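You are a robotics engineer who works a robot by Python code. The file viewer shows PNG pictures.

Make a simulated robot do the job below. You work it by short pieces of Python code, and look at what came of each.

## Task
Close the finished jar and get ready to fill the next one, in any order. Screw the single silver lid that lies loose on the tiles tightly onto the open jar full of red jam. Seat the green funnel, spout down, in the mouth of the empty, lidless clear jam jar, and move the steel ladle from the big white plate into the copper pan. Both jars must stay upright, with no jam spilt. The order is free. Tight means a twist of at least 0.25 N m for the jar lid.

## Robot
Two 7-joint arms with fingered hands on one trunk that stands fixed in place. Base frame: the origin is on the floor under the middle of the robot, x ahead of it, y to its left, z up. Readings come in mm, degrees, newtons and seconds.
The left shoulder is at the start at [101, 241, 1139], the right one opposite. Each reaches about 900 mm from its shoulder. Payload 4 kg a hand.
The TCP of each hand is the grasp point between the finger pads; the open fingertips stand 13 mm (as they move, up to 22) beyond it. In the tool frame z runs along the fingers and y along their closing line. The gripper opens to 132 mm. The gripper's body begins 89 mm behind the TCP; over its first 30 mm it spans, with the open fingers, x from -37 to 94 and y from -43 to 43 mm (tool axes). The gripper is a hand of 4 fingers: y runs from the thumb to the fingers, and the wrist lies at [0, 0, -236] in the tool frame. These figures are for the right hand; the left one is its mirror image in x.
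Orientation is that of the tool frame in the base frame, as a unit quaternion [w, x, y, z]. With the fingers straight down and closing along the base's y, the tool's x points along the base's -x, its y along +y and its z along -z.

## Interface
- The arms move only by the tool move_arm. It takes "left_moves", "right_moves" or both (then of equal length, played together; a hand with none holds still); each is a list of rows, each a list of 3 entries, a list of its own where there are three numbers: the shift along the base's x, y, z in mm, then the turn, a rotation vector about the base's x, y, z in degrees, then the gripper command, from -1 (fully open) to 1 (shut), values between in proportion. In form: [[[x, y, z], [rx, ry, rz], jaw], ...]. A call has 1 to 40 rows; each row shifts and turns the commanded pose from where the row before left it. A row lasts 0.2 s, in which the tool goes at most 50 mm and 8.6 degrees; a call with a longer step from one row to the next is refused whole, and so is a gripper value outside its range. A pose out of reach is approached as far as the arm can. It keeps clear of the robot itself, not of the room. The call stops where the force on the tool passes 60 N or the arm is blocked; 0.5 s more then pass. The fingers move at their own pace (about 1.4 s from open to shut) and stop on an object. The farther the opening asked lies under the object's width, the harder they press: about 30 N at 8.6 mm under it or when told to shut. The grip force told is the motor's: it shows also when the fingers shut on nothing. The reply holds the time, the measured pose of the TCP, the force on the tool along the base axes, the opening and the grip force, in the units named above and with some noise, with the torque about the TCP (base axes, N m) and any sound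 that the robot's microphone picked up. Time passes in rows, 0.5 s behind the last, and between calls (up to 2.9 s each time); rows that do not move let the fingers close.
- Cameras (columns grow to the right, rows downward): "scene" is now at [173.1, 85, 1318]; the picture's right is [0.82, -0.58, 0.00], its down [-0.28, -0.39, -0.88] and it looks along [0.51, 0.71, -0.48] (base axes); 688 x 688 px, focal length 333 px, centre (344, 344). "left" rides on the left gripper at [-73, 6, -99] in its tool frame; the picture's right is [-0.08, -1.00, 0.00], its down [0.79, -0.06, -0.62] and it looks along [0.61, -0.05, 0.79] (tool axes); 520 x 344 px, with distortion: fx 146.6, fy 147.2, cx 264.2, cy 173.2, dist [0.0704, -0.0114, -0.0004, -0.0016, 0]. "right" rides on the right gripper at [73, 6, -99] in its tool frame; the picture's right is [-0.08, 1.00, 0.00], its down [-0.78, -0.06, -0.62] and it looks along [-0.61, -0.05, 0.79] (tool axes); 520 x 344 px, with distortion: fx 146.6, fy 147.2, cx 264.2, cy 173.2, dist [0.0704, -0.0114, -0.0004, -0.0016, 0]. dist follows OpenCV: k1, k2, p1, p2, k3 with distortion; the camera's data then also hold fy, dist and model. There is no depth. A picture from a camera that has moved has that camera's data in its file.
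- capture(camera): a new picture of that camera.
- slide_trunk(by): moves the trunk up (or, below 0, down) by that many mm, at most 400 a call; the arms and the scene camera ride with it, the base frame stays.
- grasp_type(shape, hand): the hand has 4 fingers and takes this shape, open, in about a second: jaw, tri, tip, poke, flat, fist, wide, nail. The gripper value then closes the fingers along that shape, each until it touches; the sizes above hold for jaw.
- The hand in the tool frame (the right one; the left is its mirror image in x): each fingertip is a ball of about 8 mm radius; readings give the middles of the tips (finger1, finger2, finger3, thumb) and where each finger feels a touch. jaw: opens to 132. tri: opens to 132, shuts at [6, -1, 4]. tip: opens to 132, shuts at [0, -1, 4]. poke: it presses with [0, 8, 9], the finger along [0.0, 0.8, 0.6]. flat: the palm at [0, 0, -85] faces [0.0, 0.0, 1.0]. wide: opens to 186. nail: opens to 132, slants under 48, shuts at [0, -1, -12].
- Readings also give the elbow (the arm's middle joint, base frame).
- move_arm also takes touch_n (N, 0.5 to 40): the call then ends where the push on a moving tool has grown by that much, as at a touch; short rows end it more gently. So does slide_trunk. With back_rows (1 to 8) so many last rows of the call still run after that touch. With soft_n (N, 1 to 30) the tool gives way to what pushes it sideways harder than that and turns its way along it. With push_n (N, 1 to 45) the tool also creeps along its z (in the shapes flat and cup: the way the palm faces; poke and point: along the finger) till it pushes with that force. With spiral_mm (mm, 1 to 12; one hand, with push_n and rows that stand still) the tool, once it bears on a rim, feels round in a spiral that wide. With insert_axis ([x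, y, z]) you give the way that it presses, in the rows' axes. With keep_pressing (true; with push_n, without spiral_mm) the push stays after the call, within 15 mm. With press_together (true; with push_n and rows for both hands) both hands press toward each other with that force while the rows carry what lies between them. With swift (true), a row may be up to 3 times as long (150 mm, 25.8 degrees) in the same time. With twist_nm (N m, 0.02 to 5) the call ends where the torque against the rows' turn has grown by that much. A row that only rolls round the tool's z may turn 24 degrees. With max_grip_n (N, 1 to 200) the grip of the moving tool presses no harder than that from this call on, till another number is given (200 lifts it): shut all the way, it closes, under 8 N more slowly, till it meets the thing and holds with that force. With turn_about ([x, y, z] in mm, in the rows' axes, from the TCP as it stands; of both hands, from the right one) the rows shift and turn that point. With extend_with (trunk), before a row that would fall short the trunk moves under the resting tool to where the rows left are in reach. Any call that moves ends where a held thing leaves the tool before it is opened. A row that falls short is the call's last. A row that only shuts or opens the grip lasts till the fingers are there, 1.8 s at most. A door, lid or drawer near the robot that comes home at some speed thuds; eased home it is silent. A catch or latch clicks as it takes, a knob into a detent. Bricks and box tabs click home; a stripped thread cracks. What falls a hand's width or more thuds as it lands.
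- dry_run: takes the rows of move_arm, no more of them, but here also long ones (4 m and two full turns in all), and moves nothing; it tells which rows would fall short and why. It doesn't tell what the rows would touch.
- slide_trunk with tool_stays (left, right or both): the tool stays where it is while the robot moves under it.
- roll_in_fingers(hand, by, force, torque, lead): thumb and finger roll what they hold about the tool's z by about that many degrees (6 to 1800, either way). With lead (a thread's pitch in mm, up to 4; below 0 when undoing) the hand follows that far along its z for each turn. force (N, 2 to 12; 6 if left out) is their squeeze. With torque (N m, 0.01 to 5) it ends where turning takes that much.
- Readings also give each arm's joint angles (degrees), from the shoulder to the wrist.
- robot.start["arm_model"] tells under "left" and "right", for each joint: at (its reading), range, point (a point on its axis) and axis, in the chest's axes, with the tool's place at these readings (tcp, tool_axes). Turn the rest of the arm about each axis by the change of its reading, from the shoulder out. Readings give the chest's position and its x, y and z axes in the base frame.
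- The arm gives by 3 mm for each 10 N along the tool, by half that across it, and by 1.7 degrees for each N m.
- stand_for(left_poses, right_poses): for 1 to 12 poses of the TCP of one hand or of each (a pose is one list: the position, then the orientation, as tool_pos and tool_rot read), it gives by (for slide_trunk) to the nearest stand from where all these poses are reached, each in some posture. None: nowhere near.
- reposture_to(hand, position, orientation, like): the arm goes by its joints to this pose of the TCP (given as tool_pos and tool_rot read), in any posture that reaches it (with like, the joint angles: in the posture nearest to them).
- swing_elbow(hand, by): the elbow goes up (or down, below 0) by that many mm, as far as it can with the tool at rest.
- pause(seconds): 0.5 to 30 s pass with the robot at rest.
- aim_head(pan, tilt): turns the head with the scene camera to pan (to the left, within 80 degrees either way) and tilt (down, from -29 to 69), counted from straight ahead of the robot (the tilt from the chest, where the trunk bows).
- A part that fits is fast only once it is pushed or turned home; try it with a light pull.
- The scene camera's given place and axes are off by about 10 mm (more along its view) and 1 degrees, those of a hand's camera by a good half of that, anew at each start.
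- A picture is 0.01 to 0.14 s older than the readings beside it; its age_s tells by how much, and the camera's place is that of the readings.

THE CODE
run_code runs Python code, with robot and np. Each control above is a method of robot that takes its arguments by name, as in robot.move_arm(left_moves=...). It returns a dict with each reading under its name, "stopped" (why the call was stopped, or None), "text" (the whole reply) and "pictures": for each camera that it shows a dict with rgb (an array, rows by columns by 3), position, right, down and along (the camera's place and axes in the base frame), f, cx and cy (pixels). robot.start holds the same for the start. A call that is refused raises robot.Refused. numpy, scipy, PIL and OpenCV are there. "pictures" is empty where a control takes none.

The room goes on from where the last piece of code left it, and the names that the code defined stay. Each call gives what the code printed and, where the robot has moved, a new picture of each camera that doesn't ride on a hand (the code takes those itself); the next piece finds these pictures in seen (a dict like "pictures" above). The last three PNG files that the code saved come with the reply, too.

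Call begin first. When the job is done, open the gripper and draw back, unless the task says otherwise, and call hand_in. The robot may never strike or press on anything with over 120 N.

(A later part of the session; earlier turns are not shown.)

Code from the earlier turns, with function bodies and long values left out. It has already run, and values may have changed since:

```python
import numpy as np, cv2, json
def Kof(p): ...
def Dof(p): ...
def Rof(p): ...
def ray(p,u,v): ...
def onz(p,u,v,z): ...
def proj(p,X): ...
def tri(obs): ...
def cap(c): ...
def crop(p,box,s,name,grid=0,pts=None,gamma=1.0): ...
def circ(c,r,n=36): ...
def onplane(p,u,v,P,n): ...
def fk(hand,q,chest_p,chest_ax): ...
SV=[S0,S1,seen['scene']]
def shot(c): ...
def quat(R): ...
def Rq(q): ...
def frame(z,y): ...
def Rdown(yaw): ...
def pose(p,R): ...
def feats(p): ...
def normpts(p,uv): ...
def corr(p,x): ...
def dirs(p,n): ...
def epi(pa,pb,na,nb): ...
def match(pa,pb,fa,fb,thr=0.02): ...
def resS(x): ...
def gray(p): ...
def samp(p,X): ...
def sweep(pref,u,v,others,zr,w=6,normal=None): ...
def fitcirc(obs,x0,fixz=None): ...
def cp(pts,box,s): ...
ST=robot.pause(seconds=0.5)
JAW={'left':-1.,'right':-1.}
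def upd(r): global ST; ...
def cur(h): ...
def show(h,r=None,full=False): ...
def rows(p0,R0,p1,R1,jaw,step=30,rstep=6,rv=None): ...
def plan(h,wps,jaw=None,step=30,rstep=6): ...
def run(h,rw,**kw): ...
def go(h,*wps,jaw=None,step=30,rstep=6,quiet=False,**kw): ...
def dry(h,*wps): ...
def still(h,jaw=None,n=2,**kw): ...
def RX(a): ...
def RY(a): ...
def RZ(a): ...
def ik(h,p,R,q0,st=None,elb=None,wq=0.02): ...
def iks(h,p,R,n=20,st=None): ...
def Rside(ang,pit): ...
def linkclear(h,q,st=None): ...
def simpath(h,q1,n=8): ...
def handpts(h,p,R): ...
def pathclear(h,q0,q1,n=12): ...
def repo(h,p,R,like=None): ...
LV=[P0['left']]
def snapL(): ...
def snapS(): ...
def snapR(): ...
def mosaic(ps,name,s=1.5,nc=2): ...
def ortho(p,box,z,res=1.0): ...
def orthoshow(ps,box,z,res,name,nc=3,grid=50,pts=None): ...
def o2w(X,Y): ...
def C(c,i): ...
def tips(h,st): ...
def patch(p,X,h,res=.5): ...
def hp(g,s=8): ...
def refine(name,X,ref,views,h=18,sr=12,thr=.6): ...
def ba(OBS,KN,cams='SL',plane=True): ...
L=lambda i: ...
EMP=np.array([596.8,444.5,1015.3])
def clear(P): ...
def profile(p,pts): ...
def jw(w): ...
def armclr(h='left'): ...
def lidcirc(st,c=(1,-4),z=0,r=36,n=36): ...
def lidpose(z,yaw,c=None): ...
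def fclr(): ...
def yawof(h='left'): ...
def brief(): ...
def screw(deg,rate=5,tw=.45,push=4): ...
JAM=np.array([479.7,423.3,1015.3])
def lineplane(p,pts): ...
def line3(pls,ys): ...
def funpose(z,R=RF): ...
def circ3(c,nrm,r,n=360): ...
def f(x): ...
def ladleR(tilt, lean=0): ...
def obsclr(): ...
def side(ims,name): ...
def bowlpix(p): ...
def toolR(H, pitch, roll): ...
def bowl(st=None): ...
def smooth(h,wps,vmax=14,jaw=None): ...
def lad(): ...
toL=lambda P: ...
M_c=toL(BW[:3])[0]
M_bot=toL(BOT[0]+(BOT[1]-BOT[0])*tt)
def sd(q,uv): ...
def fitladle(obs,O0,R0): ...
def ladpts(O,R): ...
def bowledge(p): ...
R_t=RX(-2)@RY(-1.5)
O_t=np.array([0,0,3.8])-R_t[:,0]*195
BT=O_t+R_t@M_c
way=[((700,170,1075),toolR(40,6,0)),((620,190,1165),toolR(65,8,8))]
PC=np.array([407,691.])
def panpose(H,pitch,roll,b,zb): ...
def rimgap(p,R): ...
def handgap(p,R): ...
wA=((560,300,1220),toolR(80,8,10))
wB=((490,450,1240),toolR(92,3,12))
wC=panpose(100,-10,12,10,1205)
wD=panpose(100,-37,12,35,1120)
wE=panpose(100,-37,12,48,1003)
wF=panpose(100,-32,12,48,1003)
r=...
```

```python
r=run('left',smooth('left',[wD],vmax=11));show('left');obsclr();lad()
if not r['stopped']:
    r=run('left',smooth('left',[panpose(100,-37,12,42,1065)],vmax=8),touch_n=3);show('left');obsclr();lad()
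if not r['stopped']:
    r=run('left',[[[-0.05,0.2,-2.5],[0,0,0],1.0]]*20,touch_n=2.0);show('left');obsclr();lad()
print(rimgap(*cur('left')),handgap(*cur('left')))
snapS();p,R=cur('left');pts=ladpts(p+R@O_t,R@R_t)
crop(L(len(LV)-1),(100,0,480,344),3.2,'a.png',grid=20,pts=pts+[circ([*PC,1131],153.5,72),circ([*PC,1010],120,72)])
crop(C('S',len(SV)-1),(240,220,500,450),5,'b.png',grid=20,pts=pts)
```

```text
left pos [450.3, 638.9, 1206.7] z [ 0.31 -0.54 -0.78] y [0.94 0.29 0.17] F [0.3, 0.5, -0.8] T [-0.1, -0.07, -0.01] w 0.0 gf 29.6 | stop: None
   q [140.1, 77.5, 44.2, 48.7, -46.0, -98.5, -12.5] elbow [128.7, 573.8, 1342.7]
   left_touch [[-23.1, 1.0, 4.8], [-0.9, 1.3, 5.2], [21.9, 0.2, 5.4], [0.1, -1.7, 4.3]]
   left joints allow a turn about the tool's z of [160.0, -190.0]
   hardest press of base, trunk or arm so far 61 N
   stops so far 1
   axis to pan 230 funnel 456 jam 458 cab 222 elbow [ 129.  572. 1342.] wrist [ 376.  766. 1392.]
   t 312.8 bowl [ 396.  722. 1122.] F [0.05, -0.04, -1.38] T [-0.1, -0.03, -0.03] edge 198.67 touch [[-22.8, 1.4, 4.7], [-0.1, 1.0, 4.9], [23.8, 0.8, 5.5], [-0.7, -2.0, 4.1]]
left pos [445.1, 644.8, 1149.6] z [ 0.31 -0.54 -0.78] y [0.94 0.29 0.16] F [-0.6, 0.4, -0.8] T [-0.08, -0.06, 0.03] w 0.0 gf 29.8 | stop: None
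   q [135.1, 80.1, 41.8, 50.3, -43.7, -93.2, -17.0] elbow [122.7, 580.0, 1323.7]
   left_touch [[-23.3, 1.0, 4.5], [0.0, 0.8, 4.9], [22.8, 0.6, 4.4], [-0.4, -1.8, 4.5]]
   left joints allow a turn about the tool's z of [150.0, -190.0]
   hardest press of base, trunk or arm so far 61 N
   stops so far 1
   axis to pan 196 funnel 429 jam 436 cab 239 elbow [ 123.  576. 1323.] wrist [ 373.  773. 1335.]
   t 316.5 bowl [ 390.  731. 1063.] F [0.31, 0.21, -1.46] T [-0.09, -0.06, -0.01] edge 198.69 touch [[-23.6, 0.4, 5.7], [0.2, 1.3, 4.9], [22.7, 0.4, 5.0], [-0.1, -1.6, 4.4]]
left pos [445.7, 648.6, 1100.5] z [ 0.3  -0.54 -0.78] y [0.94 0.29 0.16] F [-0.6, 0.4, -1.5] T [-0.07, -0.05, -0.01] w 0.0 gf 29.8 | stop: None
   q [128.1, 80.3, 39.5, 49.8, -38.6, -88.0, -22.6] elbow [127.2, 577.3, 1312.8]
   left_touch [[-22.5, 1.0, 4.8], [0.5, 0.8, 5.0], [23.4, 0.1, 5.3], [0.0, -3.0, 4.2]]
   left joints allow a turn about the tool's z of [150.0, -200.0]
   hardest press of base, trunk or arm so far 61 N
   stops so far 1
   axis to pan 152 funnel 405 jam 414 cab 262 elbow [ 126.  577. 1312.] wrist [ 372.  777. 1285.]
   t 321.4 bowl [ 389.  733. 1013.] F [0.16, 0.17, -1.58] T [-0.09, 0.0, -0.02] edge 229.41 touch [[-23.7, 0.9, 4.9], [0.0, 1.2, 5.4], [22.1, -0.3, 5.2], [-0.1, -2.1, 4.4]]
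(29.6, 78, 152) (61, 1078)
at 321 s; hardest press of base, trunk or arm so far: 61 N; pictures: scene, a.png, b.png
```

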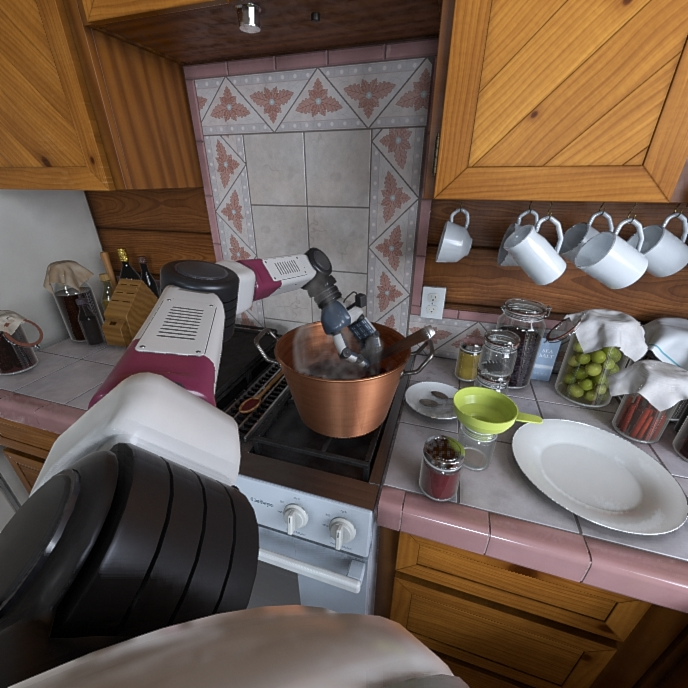

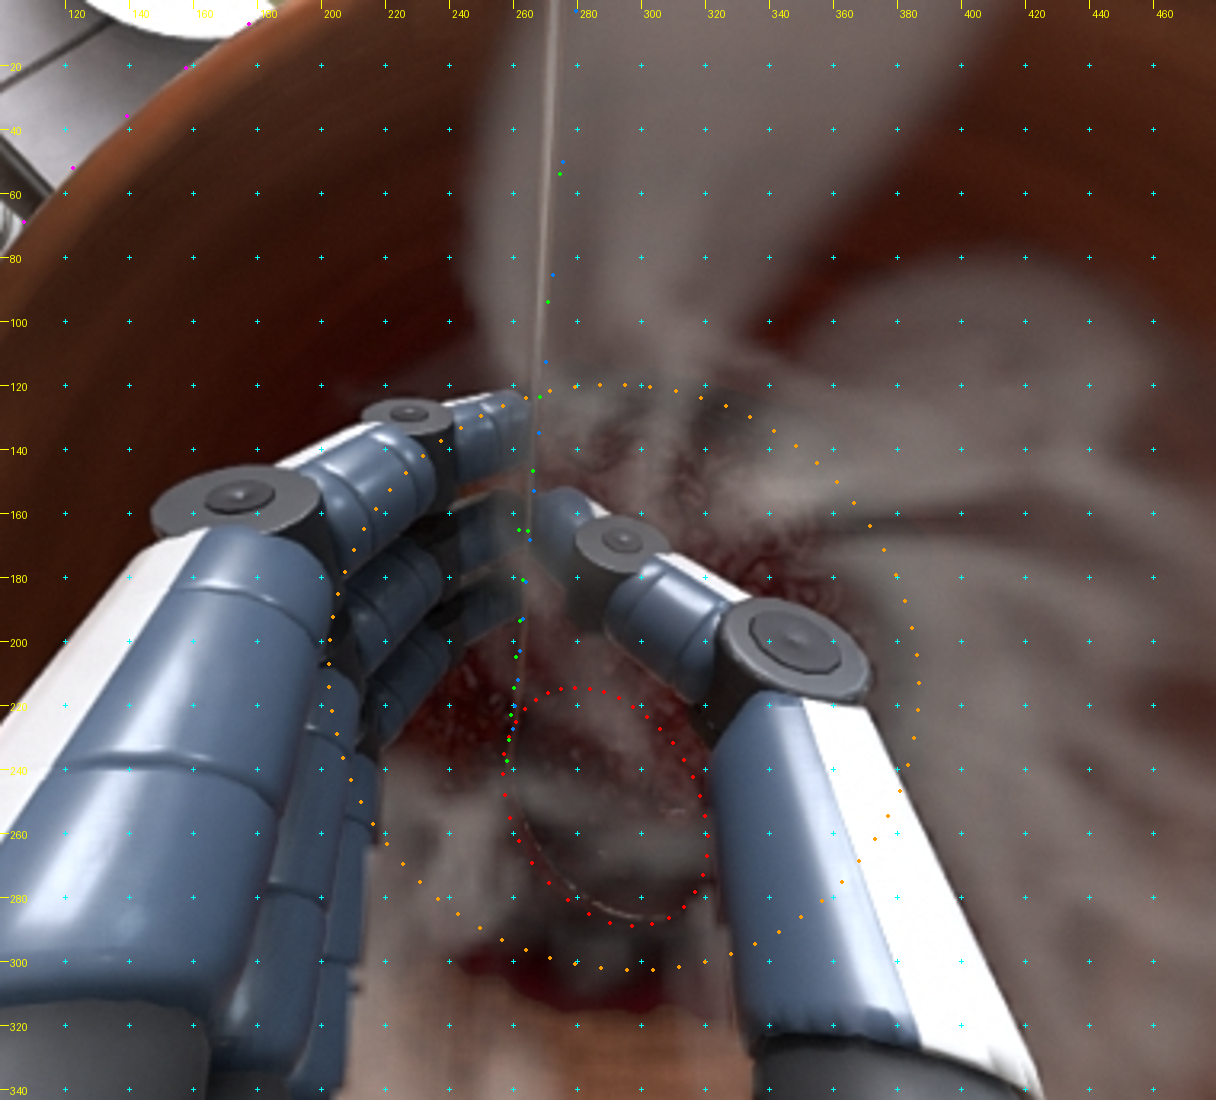

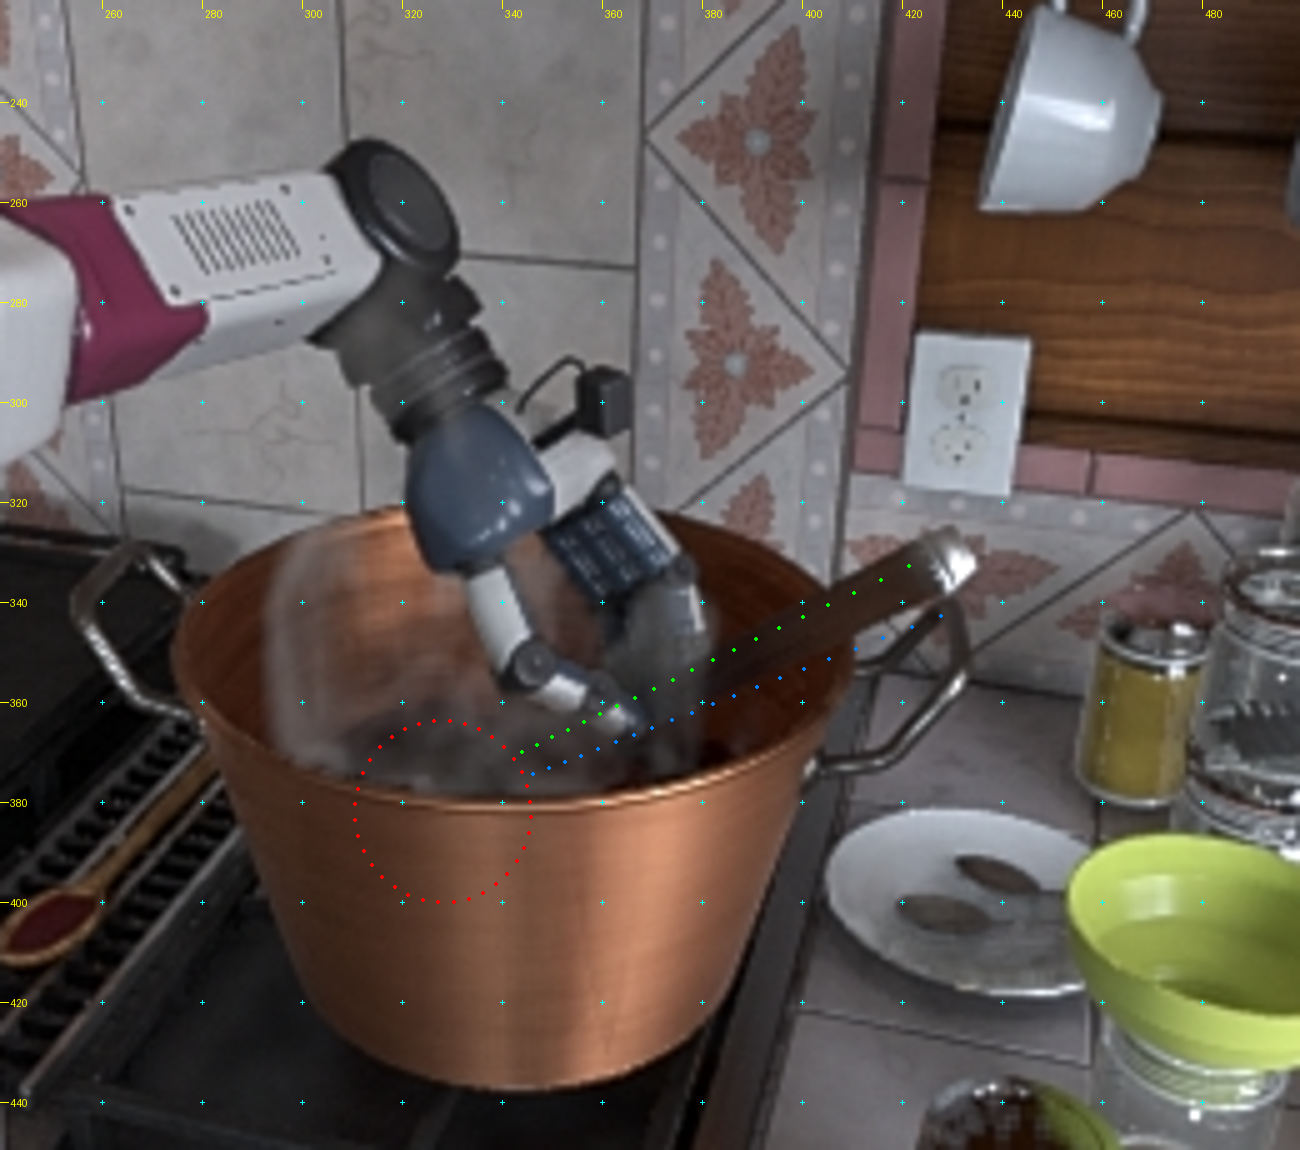

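```python
r=run('left',[[[-0.7,1.8,0],[0,0,0],1.0]]*4,touch_n=2.0)
r=run('left',[[[0,0,-1.5],[0,0,0],1.0]]*16,touch_n=2.0);show('left');lad();print(rimgap(*cur('left')),handgap(*cur('left')))
def lean(deg,n,**kw):
    p,R=cur('left');ab=R@BT;x=R[:,0];ax=np.cross(x,[0,0,1.]);ax/=np.linalg.norm(ax)
    return run('left',[[[0,0,0],(ax*deg).tolist(),1.0]]*n,turn_about=ab.tolist(),**kw)
if r['stopped']:
    r=lean(.5,14,touch_n=2.0);show('left');lad();print(rimgap(*cur('left')),handgap(*cur('left')))
snapS();p,R=cur('left');pts=ladpts(p+R@O_t,R@R_t)
crop(C('S',len(SV)-1),(260,280,460,450),6,'b.png',grid=20,pts=pts)
```

```text
left pos [442.2, 655.9, 1084.2] z [ 0.3  -0.54 -0.79] y [0.94 0.29 0.16] F [-0.2, 0.1, 0.1] T [0.0, -0.02, -0.03] w 0.0 gf 30.1 | stop: stopped in row 12 (left hand): the force on the tool changed by as much as was asked; the commanded pose now lies on the row's line, as far along as the tool got
   q [124.8, 79.6, 38.8, 47.6, -35.8, -87.3, -25.6] elbow [129.1, 575.7, 1311.3]
   left_touch [[-22.6, 1.0, 4.6], [0.9, 0.6, 5.9], [23.0, 0.2, 4.1], [-0.3, -2.4, 4.0]]
   left joints allow a turn about the tool's z of [150.0, -220.0]
   hardest press of base, trunk or arm so far 61 N
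   stops so far 1
   stopped in row 12 (left hand) the force on the tool changed by as much as was asked; the commanded pose now lies on the row's line, as far along as the tool got
   t 326.0 bowl [387. 742. 998.] F [0.23, 0.11, -1.11] T [-0.01, 0.0, -0.01] edge 231.58 touch [[-23.0, 0.6, 4.5], [0.2, 1.6, 4.8], [22.6, 1.0, 4.9], [-0.8, -1.8, 3.9]]
(19.4, 68, 152) (64, 1062)
left pos [443.2, 651.0, 1080.7] z [ 0.3  -0.49 -0.82] y [0.94 0.28 0.18] F [0.3, 1.0, 0.1] T [-0.05, -0.03, 0.0] w 0.0 gf 29.8 | stop: stopped in row 9 (left hand): the force on the tool changed by as much as was asked; the commanded pose now lies on the row's line, as far along as the tool got
   q [129.8, 82.2, 38.3, 54.2, -43.5, -83.8, -21.5] elbow [116.9, 576.0, 1306.8]
   left_touch [[-22.7, 0.6, 4.9], [-0.1, 0.4, 4.6], [22.7, -0.2, 4.1], [0.1, -2.6, 4.0]]
   left joints allow a turn about the tool's z of [150.0, -200.0]
   hardest press of base, trunk or arm so far 61 N
   stops so far 1
   stopped in row 9 (left hand) the force on the tool changed by as much as was asked; the commanded pose now lies on the row's line, as far along as the tool got
   t 328.9 bowl [ 388.  743. 1000.] F [-0.28, 0.05, -0.09] T [-0.05, -0.06, 0.02] edge 228.5 touch [[-23.3, 1.3, 5.4], [0.6, 0.7, 3.9], [22.9, 0.4, 5.0], [0.4, -2.0, 3.5]]
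(3.3, 78, 152) (58, 1059)
at 329 s; hardest press of base, trunk or arm so far: 61 N; pictures: scene, b.png
```

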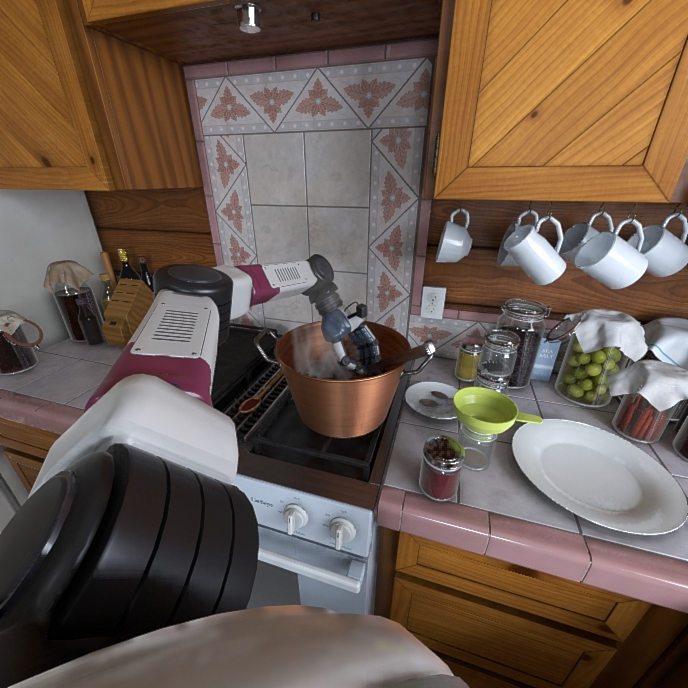

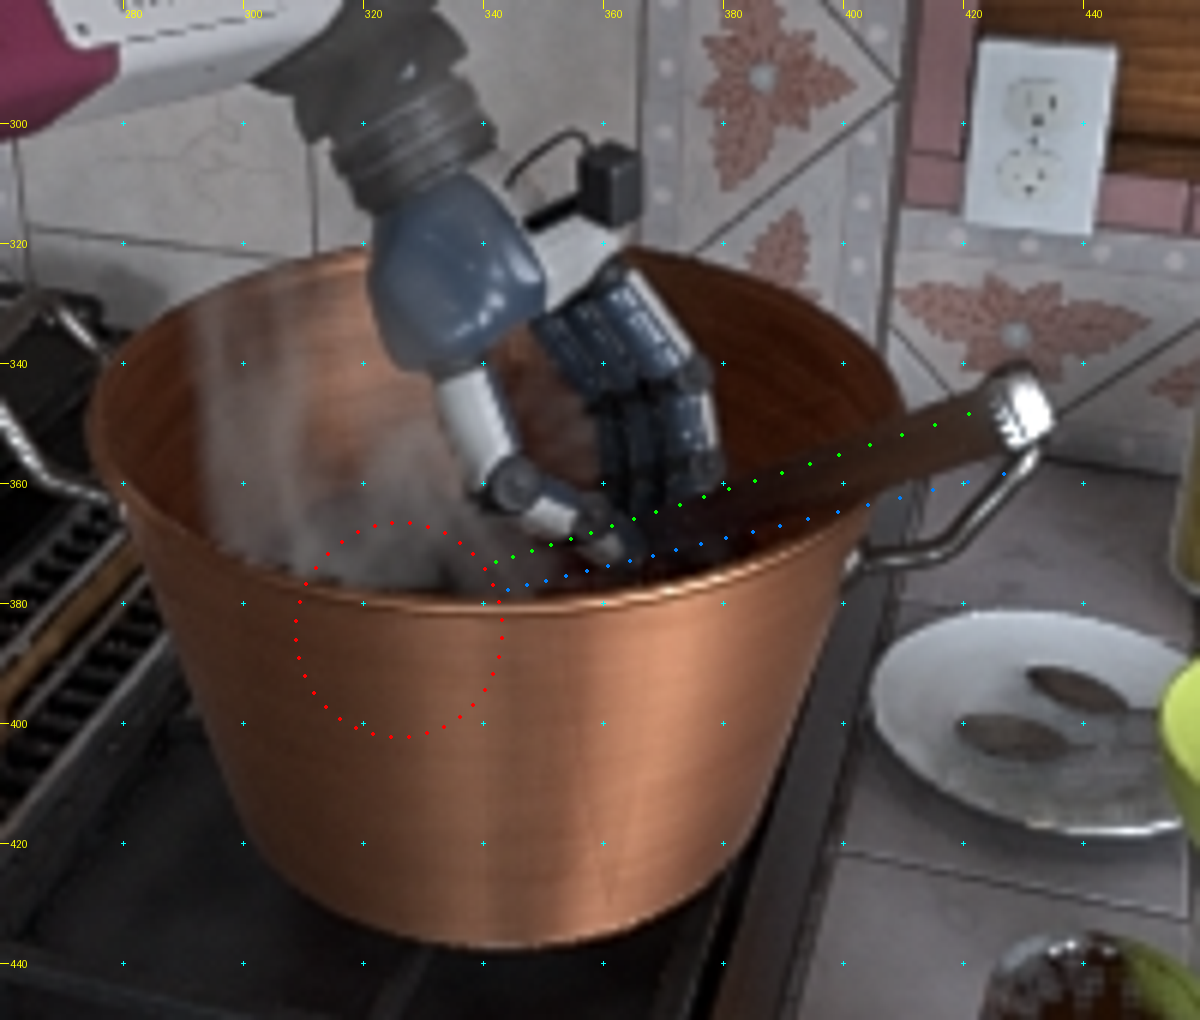

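```python
r=still('left',jw(7),1);r2=upd(robot.pause(seconds=1.5));show('left',full=True);snapS();ia=len(SV)-1
r3=still('left',jw(34),1);r4=upd(robot.pause(seconds=1.5));show('left',full=True);snapS();ib=len(SV)-1;snapL()
print([l for x in (r,r2,r3,r4) for l in x['text'].split('\n') if 'sound' in l or 'heard' in l or 'thud' in l])
side([crop(C('S',i),(280,290,450,400),4.5,'b.png',grid=20) for i in (ia,ib)],'b.png')
crop(L(len(LV)-1),(100,0,480,344),3,'a.png',grid=20)
```

```text
left pos [443.2, 651.4, 1080.1] z [ 0.3  -0.49 -0.82] y [0.94 0.28 0.18] F [0.5, -0.4, -1.1] T [0.0, 0.03, 0.03] w 5.2 gf 0.1 | stop: None
   q [129.8, 82.1, 38.3, 54.1, -43.5, -83.9, -21.5] elbow [118.5, 576.5, 1309.5]
   left_mean force [0.2, -0.07, 0.21]
   left_fingertips [[-22.7, 10.9, 5.5], [-0.8, 11.2, 4.7], [22.7, 12.1, 5.5], [0.1, -13.2, 4.3]]
   hardest press of base, trunk or arm so far 61 N
   stops so far 1
left pos [443.2, 651.4, 1080.1] z [ 0.3  -0.49 -0.82] y [0.94 0.28 0.18] F [-0.4, -0.3, -0.4] T [0.01, -0.02, -0.03] w 32.3 gf 0.0 | stop: None
   q [129.8, 82.1, 38.3, 54.1, -43.5, -83.9, -21.5] elbow [118.5, 576.5, 1309.5]
   left_mean force [0.2, -0.1, -0.17]
   left_fingertips [[-23.6, 24.6, 5.7], [0.1, 25.6, 4.7], [22.6, 25.8, 6.8], [-0.6, -26.4, 3.9]]
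   hardest press of base, trunk or arm so far 61 N
   stops so far 1
[]
at 334 s; hardest press of base, trunk or arm so far: 61 N; pictures: scene, b.png, a.png
```

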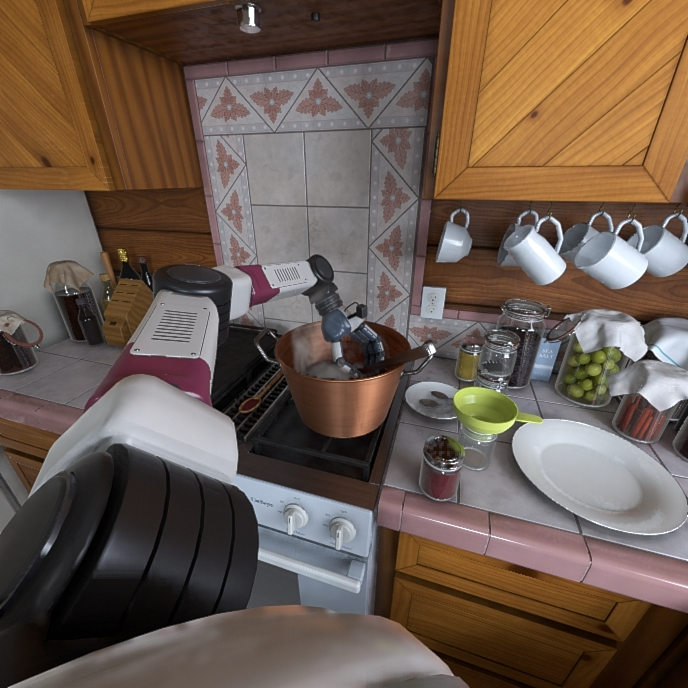

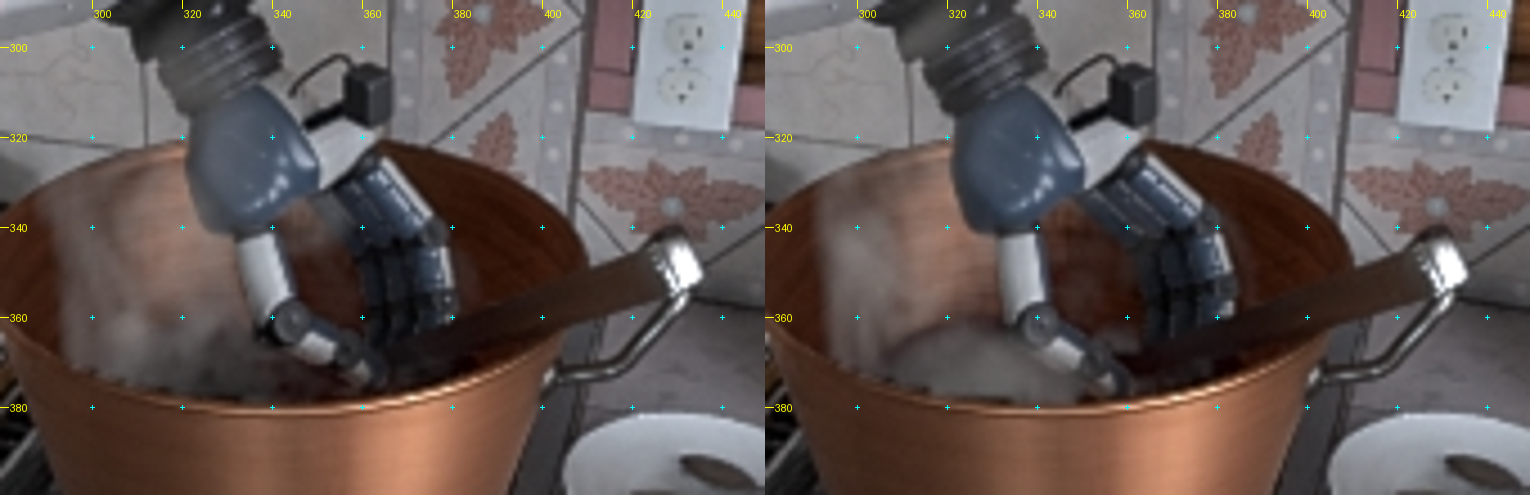

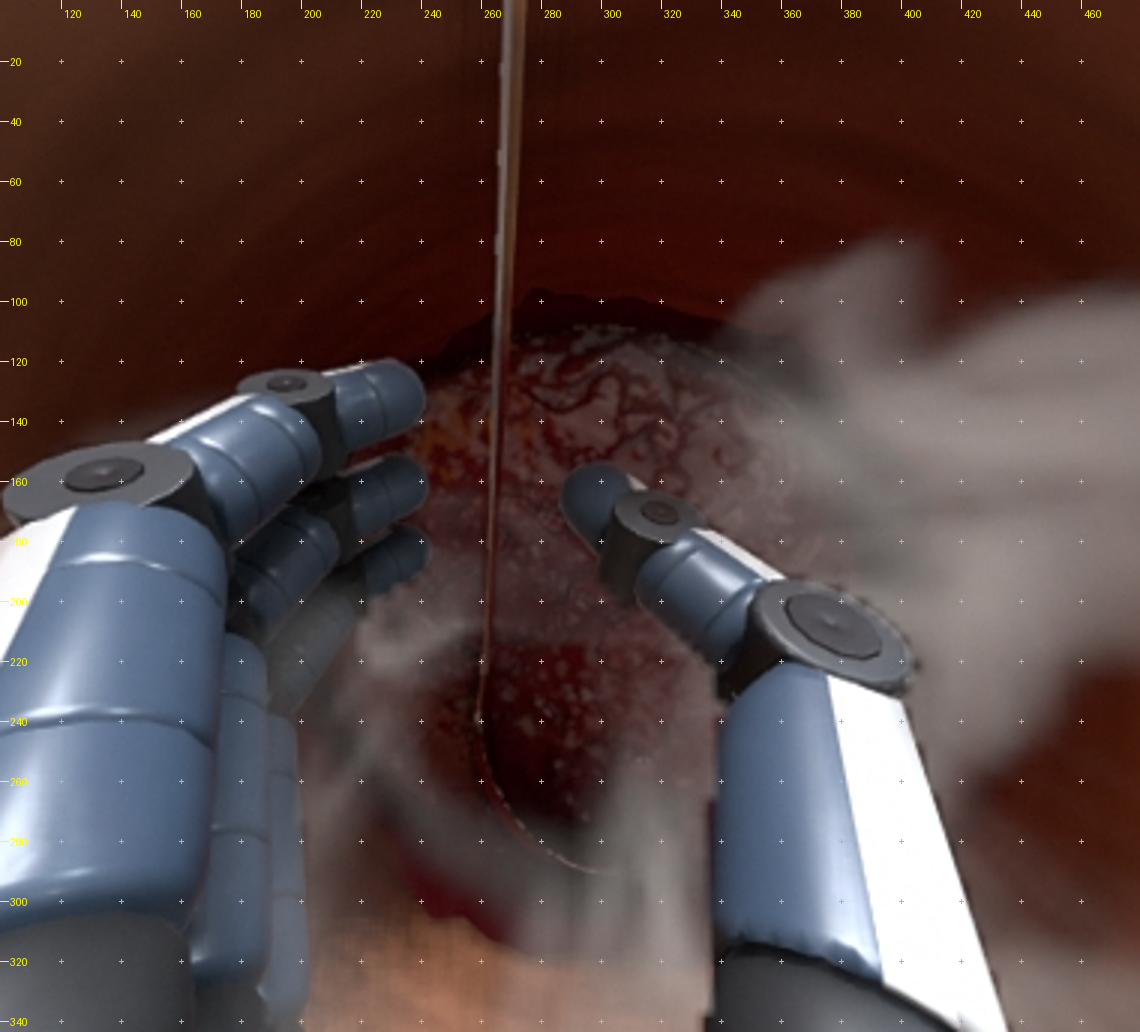

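```python
p,R=cur('left')
r=go('left',(p-R[:,2]*20+[0,0,15],None),step=6,touch_n=3)
w=[(p-R[:,2]*20+[0,0,110],R),((455,600,1260),toolR(100,-12,12))]
dry('left',*w,((520,380,1270),toolR(90,5,10)))
r=go('left',*w,step=15,rstep=4);obsclr();snapL();ia=len(LV)-1
r=go('left',((520,380,1270),toolR(90,5,10)),((560,200,1270),toolR(80,5,15)),step=20);obsclr()
r=upd(robot.move_arm(left_moves=[[[0,0,0],[0,0,0],-1]]*2,right_moves=[[[0,0,0],[0,0,0],-1]]*2));JAW.update(left=-1.,right=-1.)
upd(robot.pause(seconds=3));snapL();ib=len(LV)-1
crop(L(ia),(60,0,480,344),3,'a.png',grid=0)
crop(L(ib),(120,0,460,344),3,'c.png',grid=0)
robot.aim_head(pan=45,tilt=35)
```

```text
left pos [437.1, 660.6, 1111.8] z [ 0.3  -0.49 -0.82] y [0.94 0.28 0.18] F [0.2, 0.9, 0.9] T [-0.01, 0.05, -0.02] w 32.3 gf 0.2 | stop: None
   q [134.3, 82.0, 39.2, 51.8, -46.4, -89.0, -20.2] elbow [115.9, 579.7, 1311.5]
   left joints allow a turn about the tool's z of [150.0, -220.0]
   hardest press of base, trunk or arm so far 61 N
   stops so far 1
every row is in reach
left fingertips at the last pose, as now bent (base frame): [[545.0, 358.0, 1265.0], [545.0, 380.0, 1268.0], [545.0, 403.0, 1269.0], [494.0, 381.0, 1260.0]]
left pos [454.2, 600.6, 1259.9] z [ 0.23 -0.16 -0.96] y [0.96 0.21 0.2 ] F [-1.0, -1.0, 0.1] T [-0.02, 0.02, 0.0] w 32.6 gf 0.1 | stop: None
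   q [159.0, 75.8, 39.7, 73.4, -70.5, -97.9, 6.1] elbow [108.5, 568.3, 1370.6]
   left joints allow a turn about the tool's z of [180.0, -160.0]
   hardest press of base, trunk or arm so far 61 N
   stops so far 1
   axis to pan 282 funnel 470 jam 477 cab 176 elbow [ 110.  570. 1371.] wrist [ 398.  639. 1486.]
left pos [560.1, 200.5, 1268.1] z [ 0.27  0.04 -0.96] y [ 0.95 -0.19  0.25] F [-0.1, -0.4, 0.7] T [0.03, 0.0, 0.02] w 32.6 gf 0.1 | stop: None
   q [140.2, 32.1, 54.2, 93.4, -62.8, -76.2, 37.4] elbow [261.9, 404.0, 1502.2]
   left joints allow a turn about the tool's z of [210.0, -190.0]
   hardest press of base, trunk or arm so far 61 N
   stops so far 1
   axis to pan 388 funnel 474 jam 482 cab 391 elbow [ 261.  403. 1503.] wrist [ 498.  190. 1496.]
at 351 s; hardest press of base, trunk or arm so far: 61 N; pictures: scene, a.png, c.png
```

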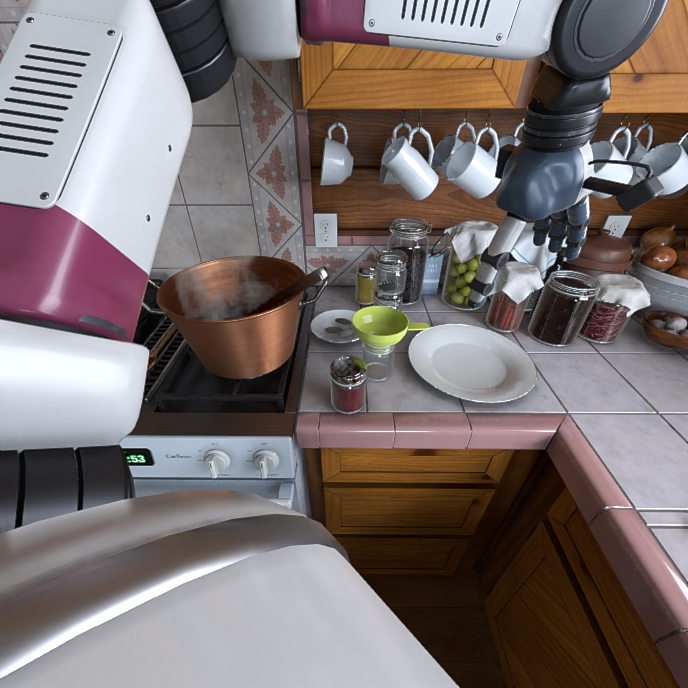

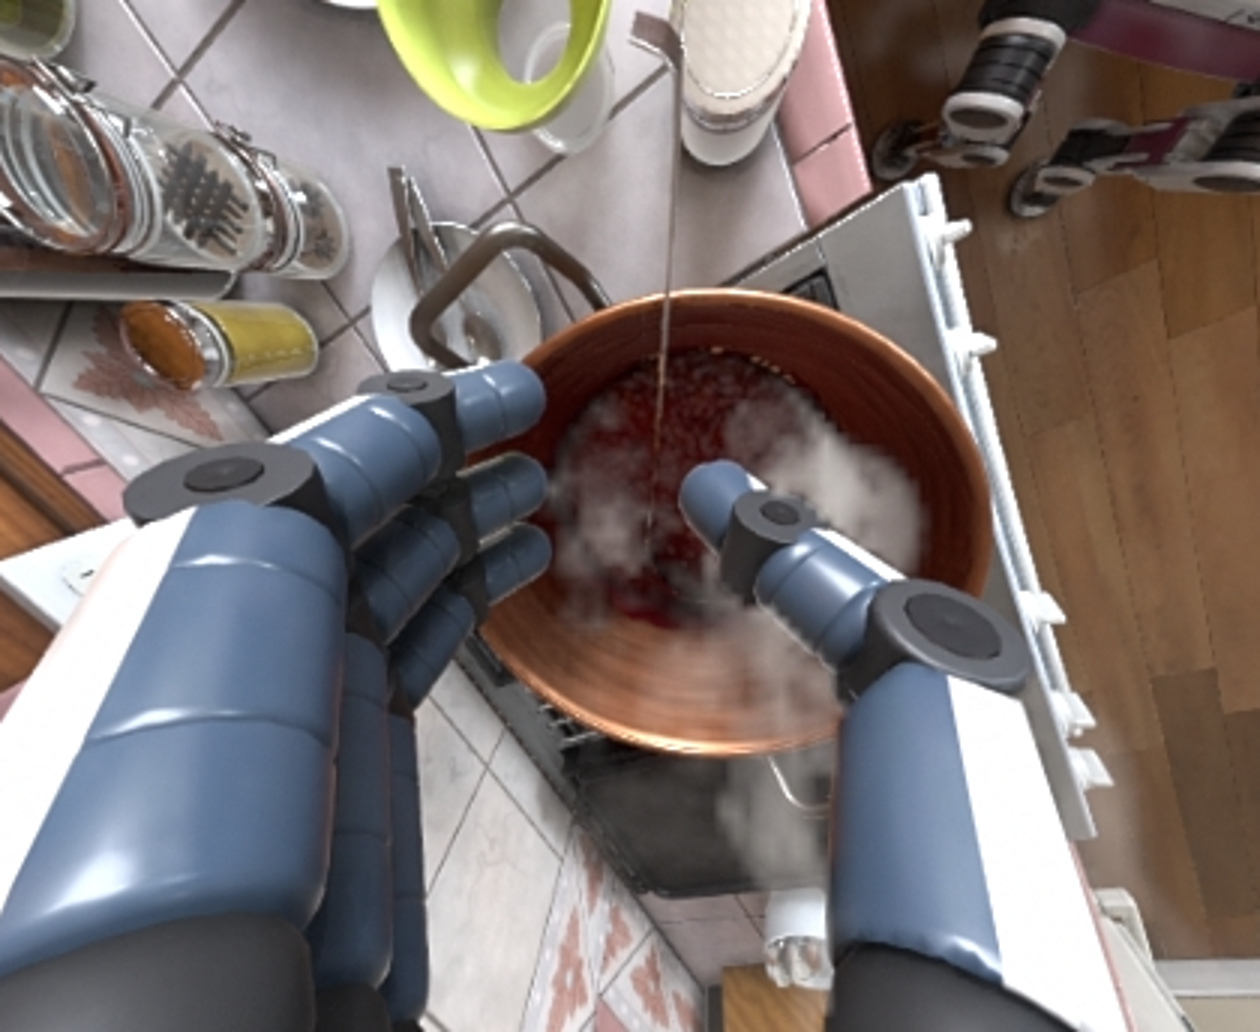

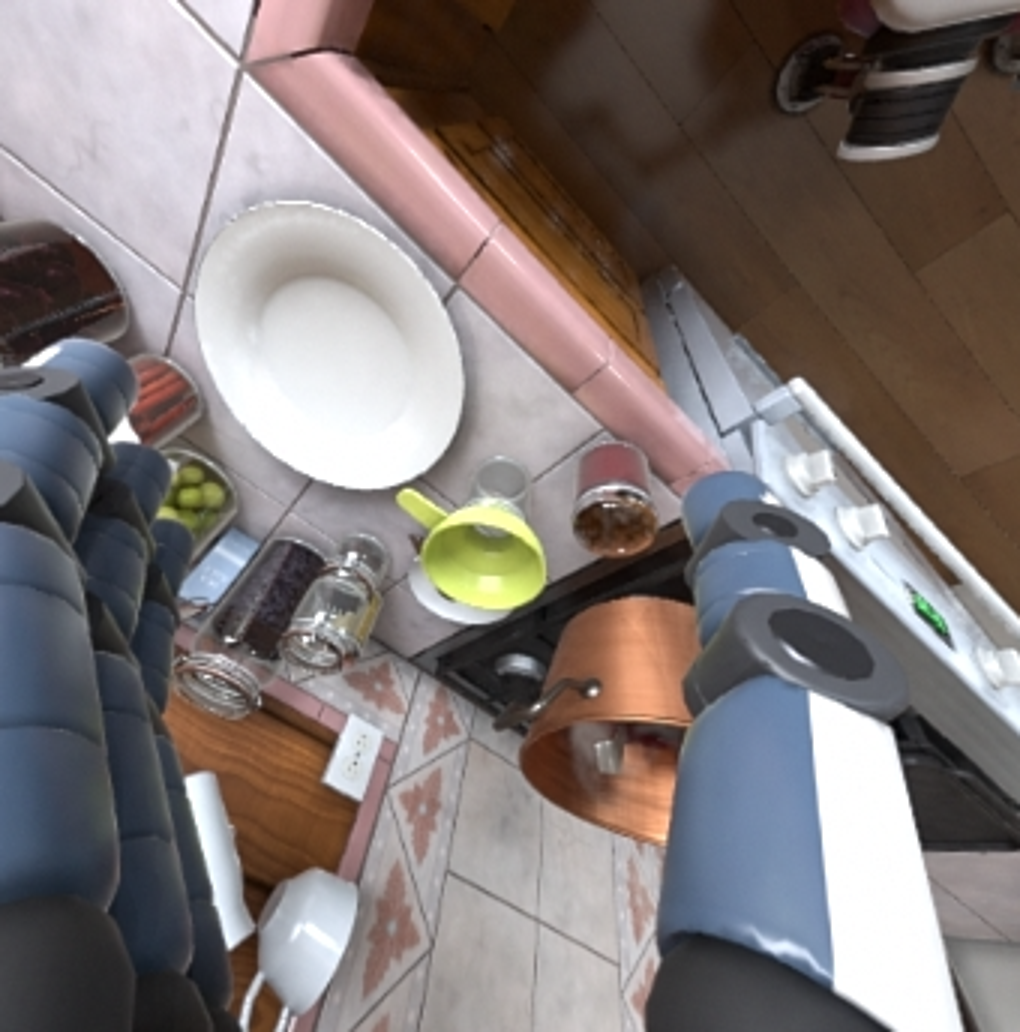

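```python
upd(robot.pause(seconds=3));snapS();pS=C('S',len(SV)-1)
crop(pS,(140,230,560,430),3.6,'b.png',pts=[circ([*JAM[:2],1016],36),circ([*EMP[:2],1064.5],60),circ([*EMP[:2],918],33),circ([771.5,302.8,943],144,60),circ([*PC,1131],153.5,60)])
show('left');show('right')
```

```text
left pos [560.2, 200.1, 1268.2] z [ 0.27  0.04 -0.96] y [ 0.95 -0.19  0.26] F [0.4, 0.1, 0.7] T [0.01, 0.03, 0.03] w 131.9 gf 0.1 | stop: None
   q [140.3, 32.2, 54.2, 93.5, -62.8, -76.2, 37.3] elbow [259.8, 404.9, 1503.6]
   left_mean force [0.0, -0.07, -0.13]
   hardest press of base, trunk or arm so far 61 N
   stops so far 1
right pos [610.1, -191.5, 1170.3] z [ 0.63  0.56 -0.53] y [ 0.67 -0.74 -0.  ] F [0.6, 0.1, 0.5] T [0.03, 0.0, 0.0] w 132.2 gf 0.0 | stop: None
   q [122.2, 59.9, 52.2, 112.4, -90.2, -18.2, 102.9] elbow [226.1, -526.4, 1367.9]
   right_mean force [0.09, -0.06, 0.11]
   hardest press of base, trunk or arm so far 61 N
   stops so far 1
at 354 s; hardest press of base, trunk or arm so far: 61 N; pictures: scene, b.png
```

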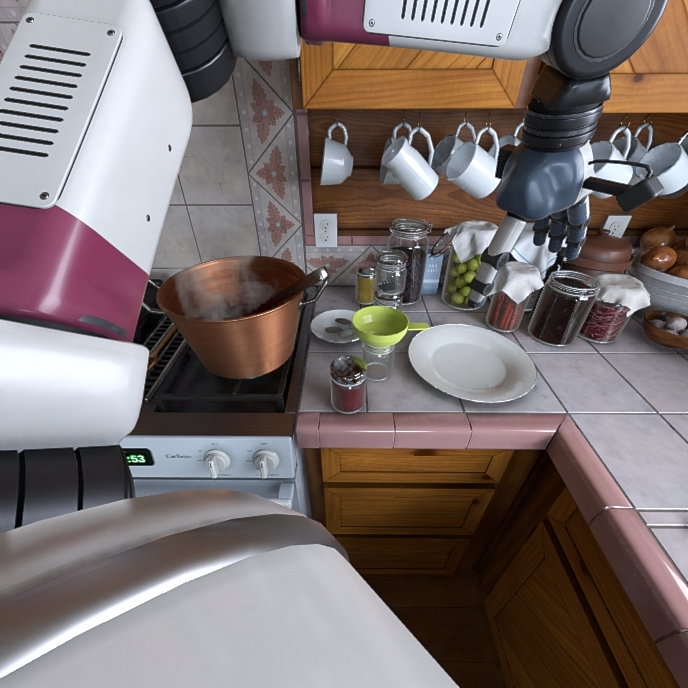

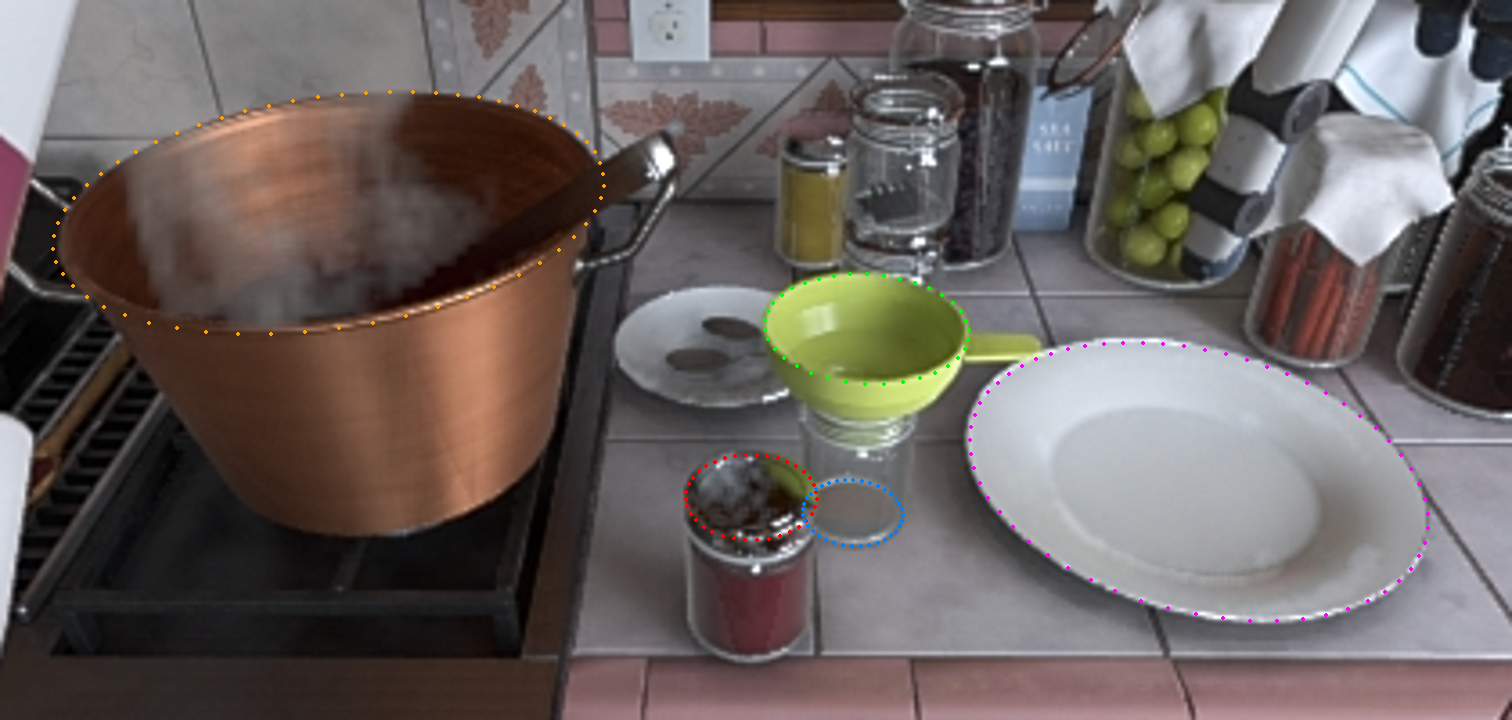

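Request:
hand_in()

```text
Handed in.
```

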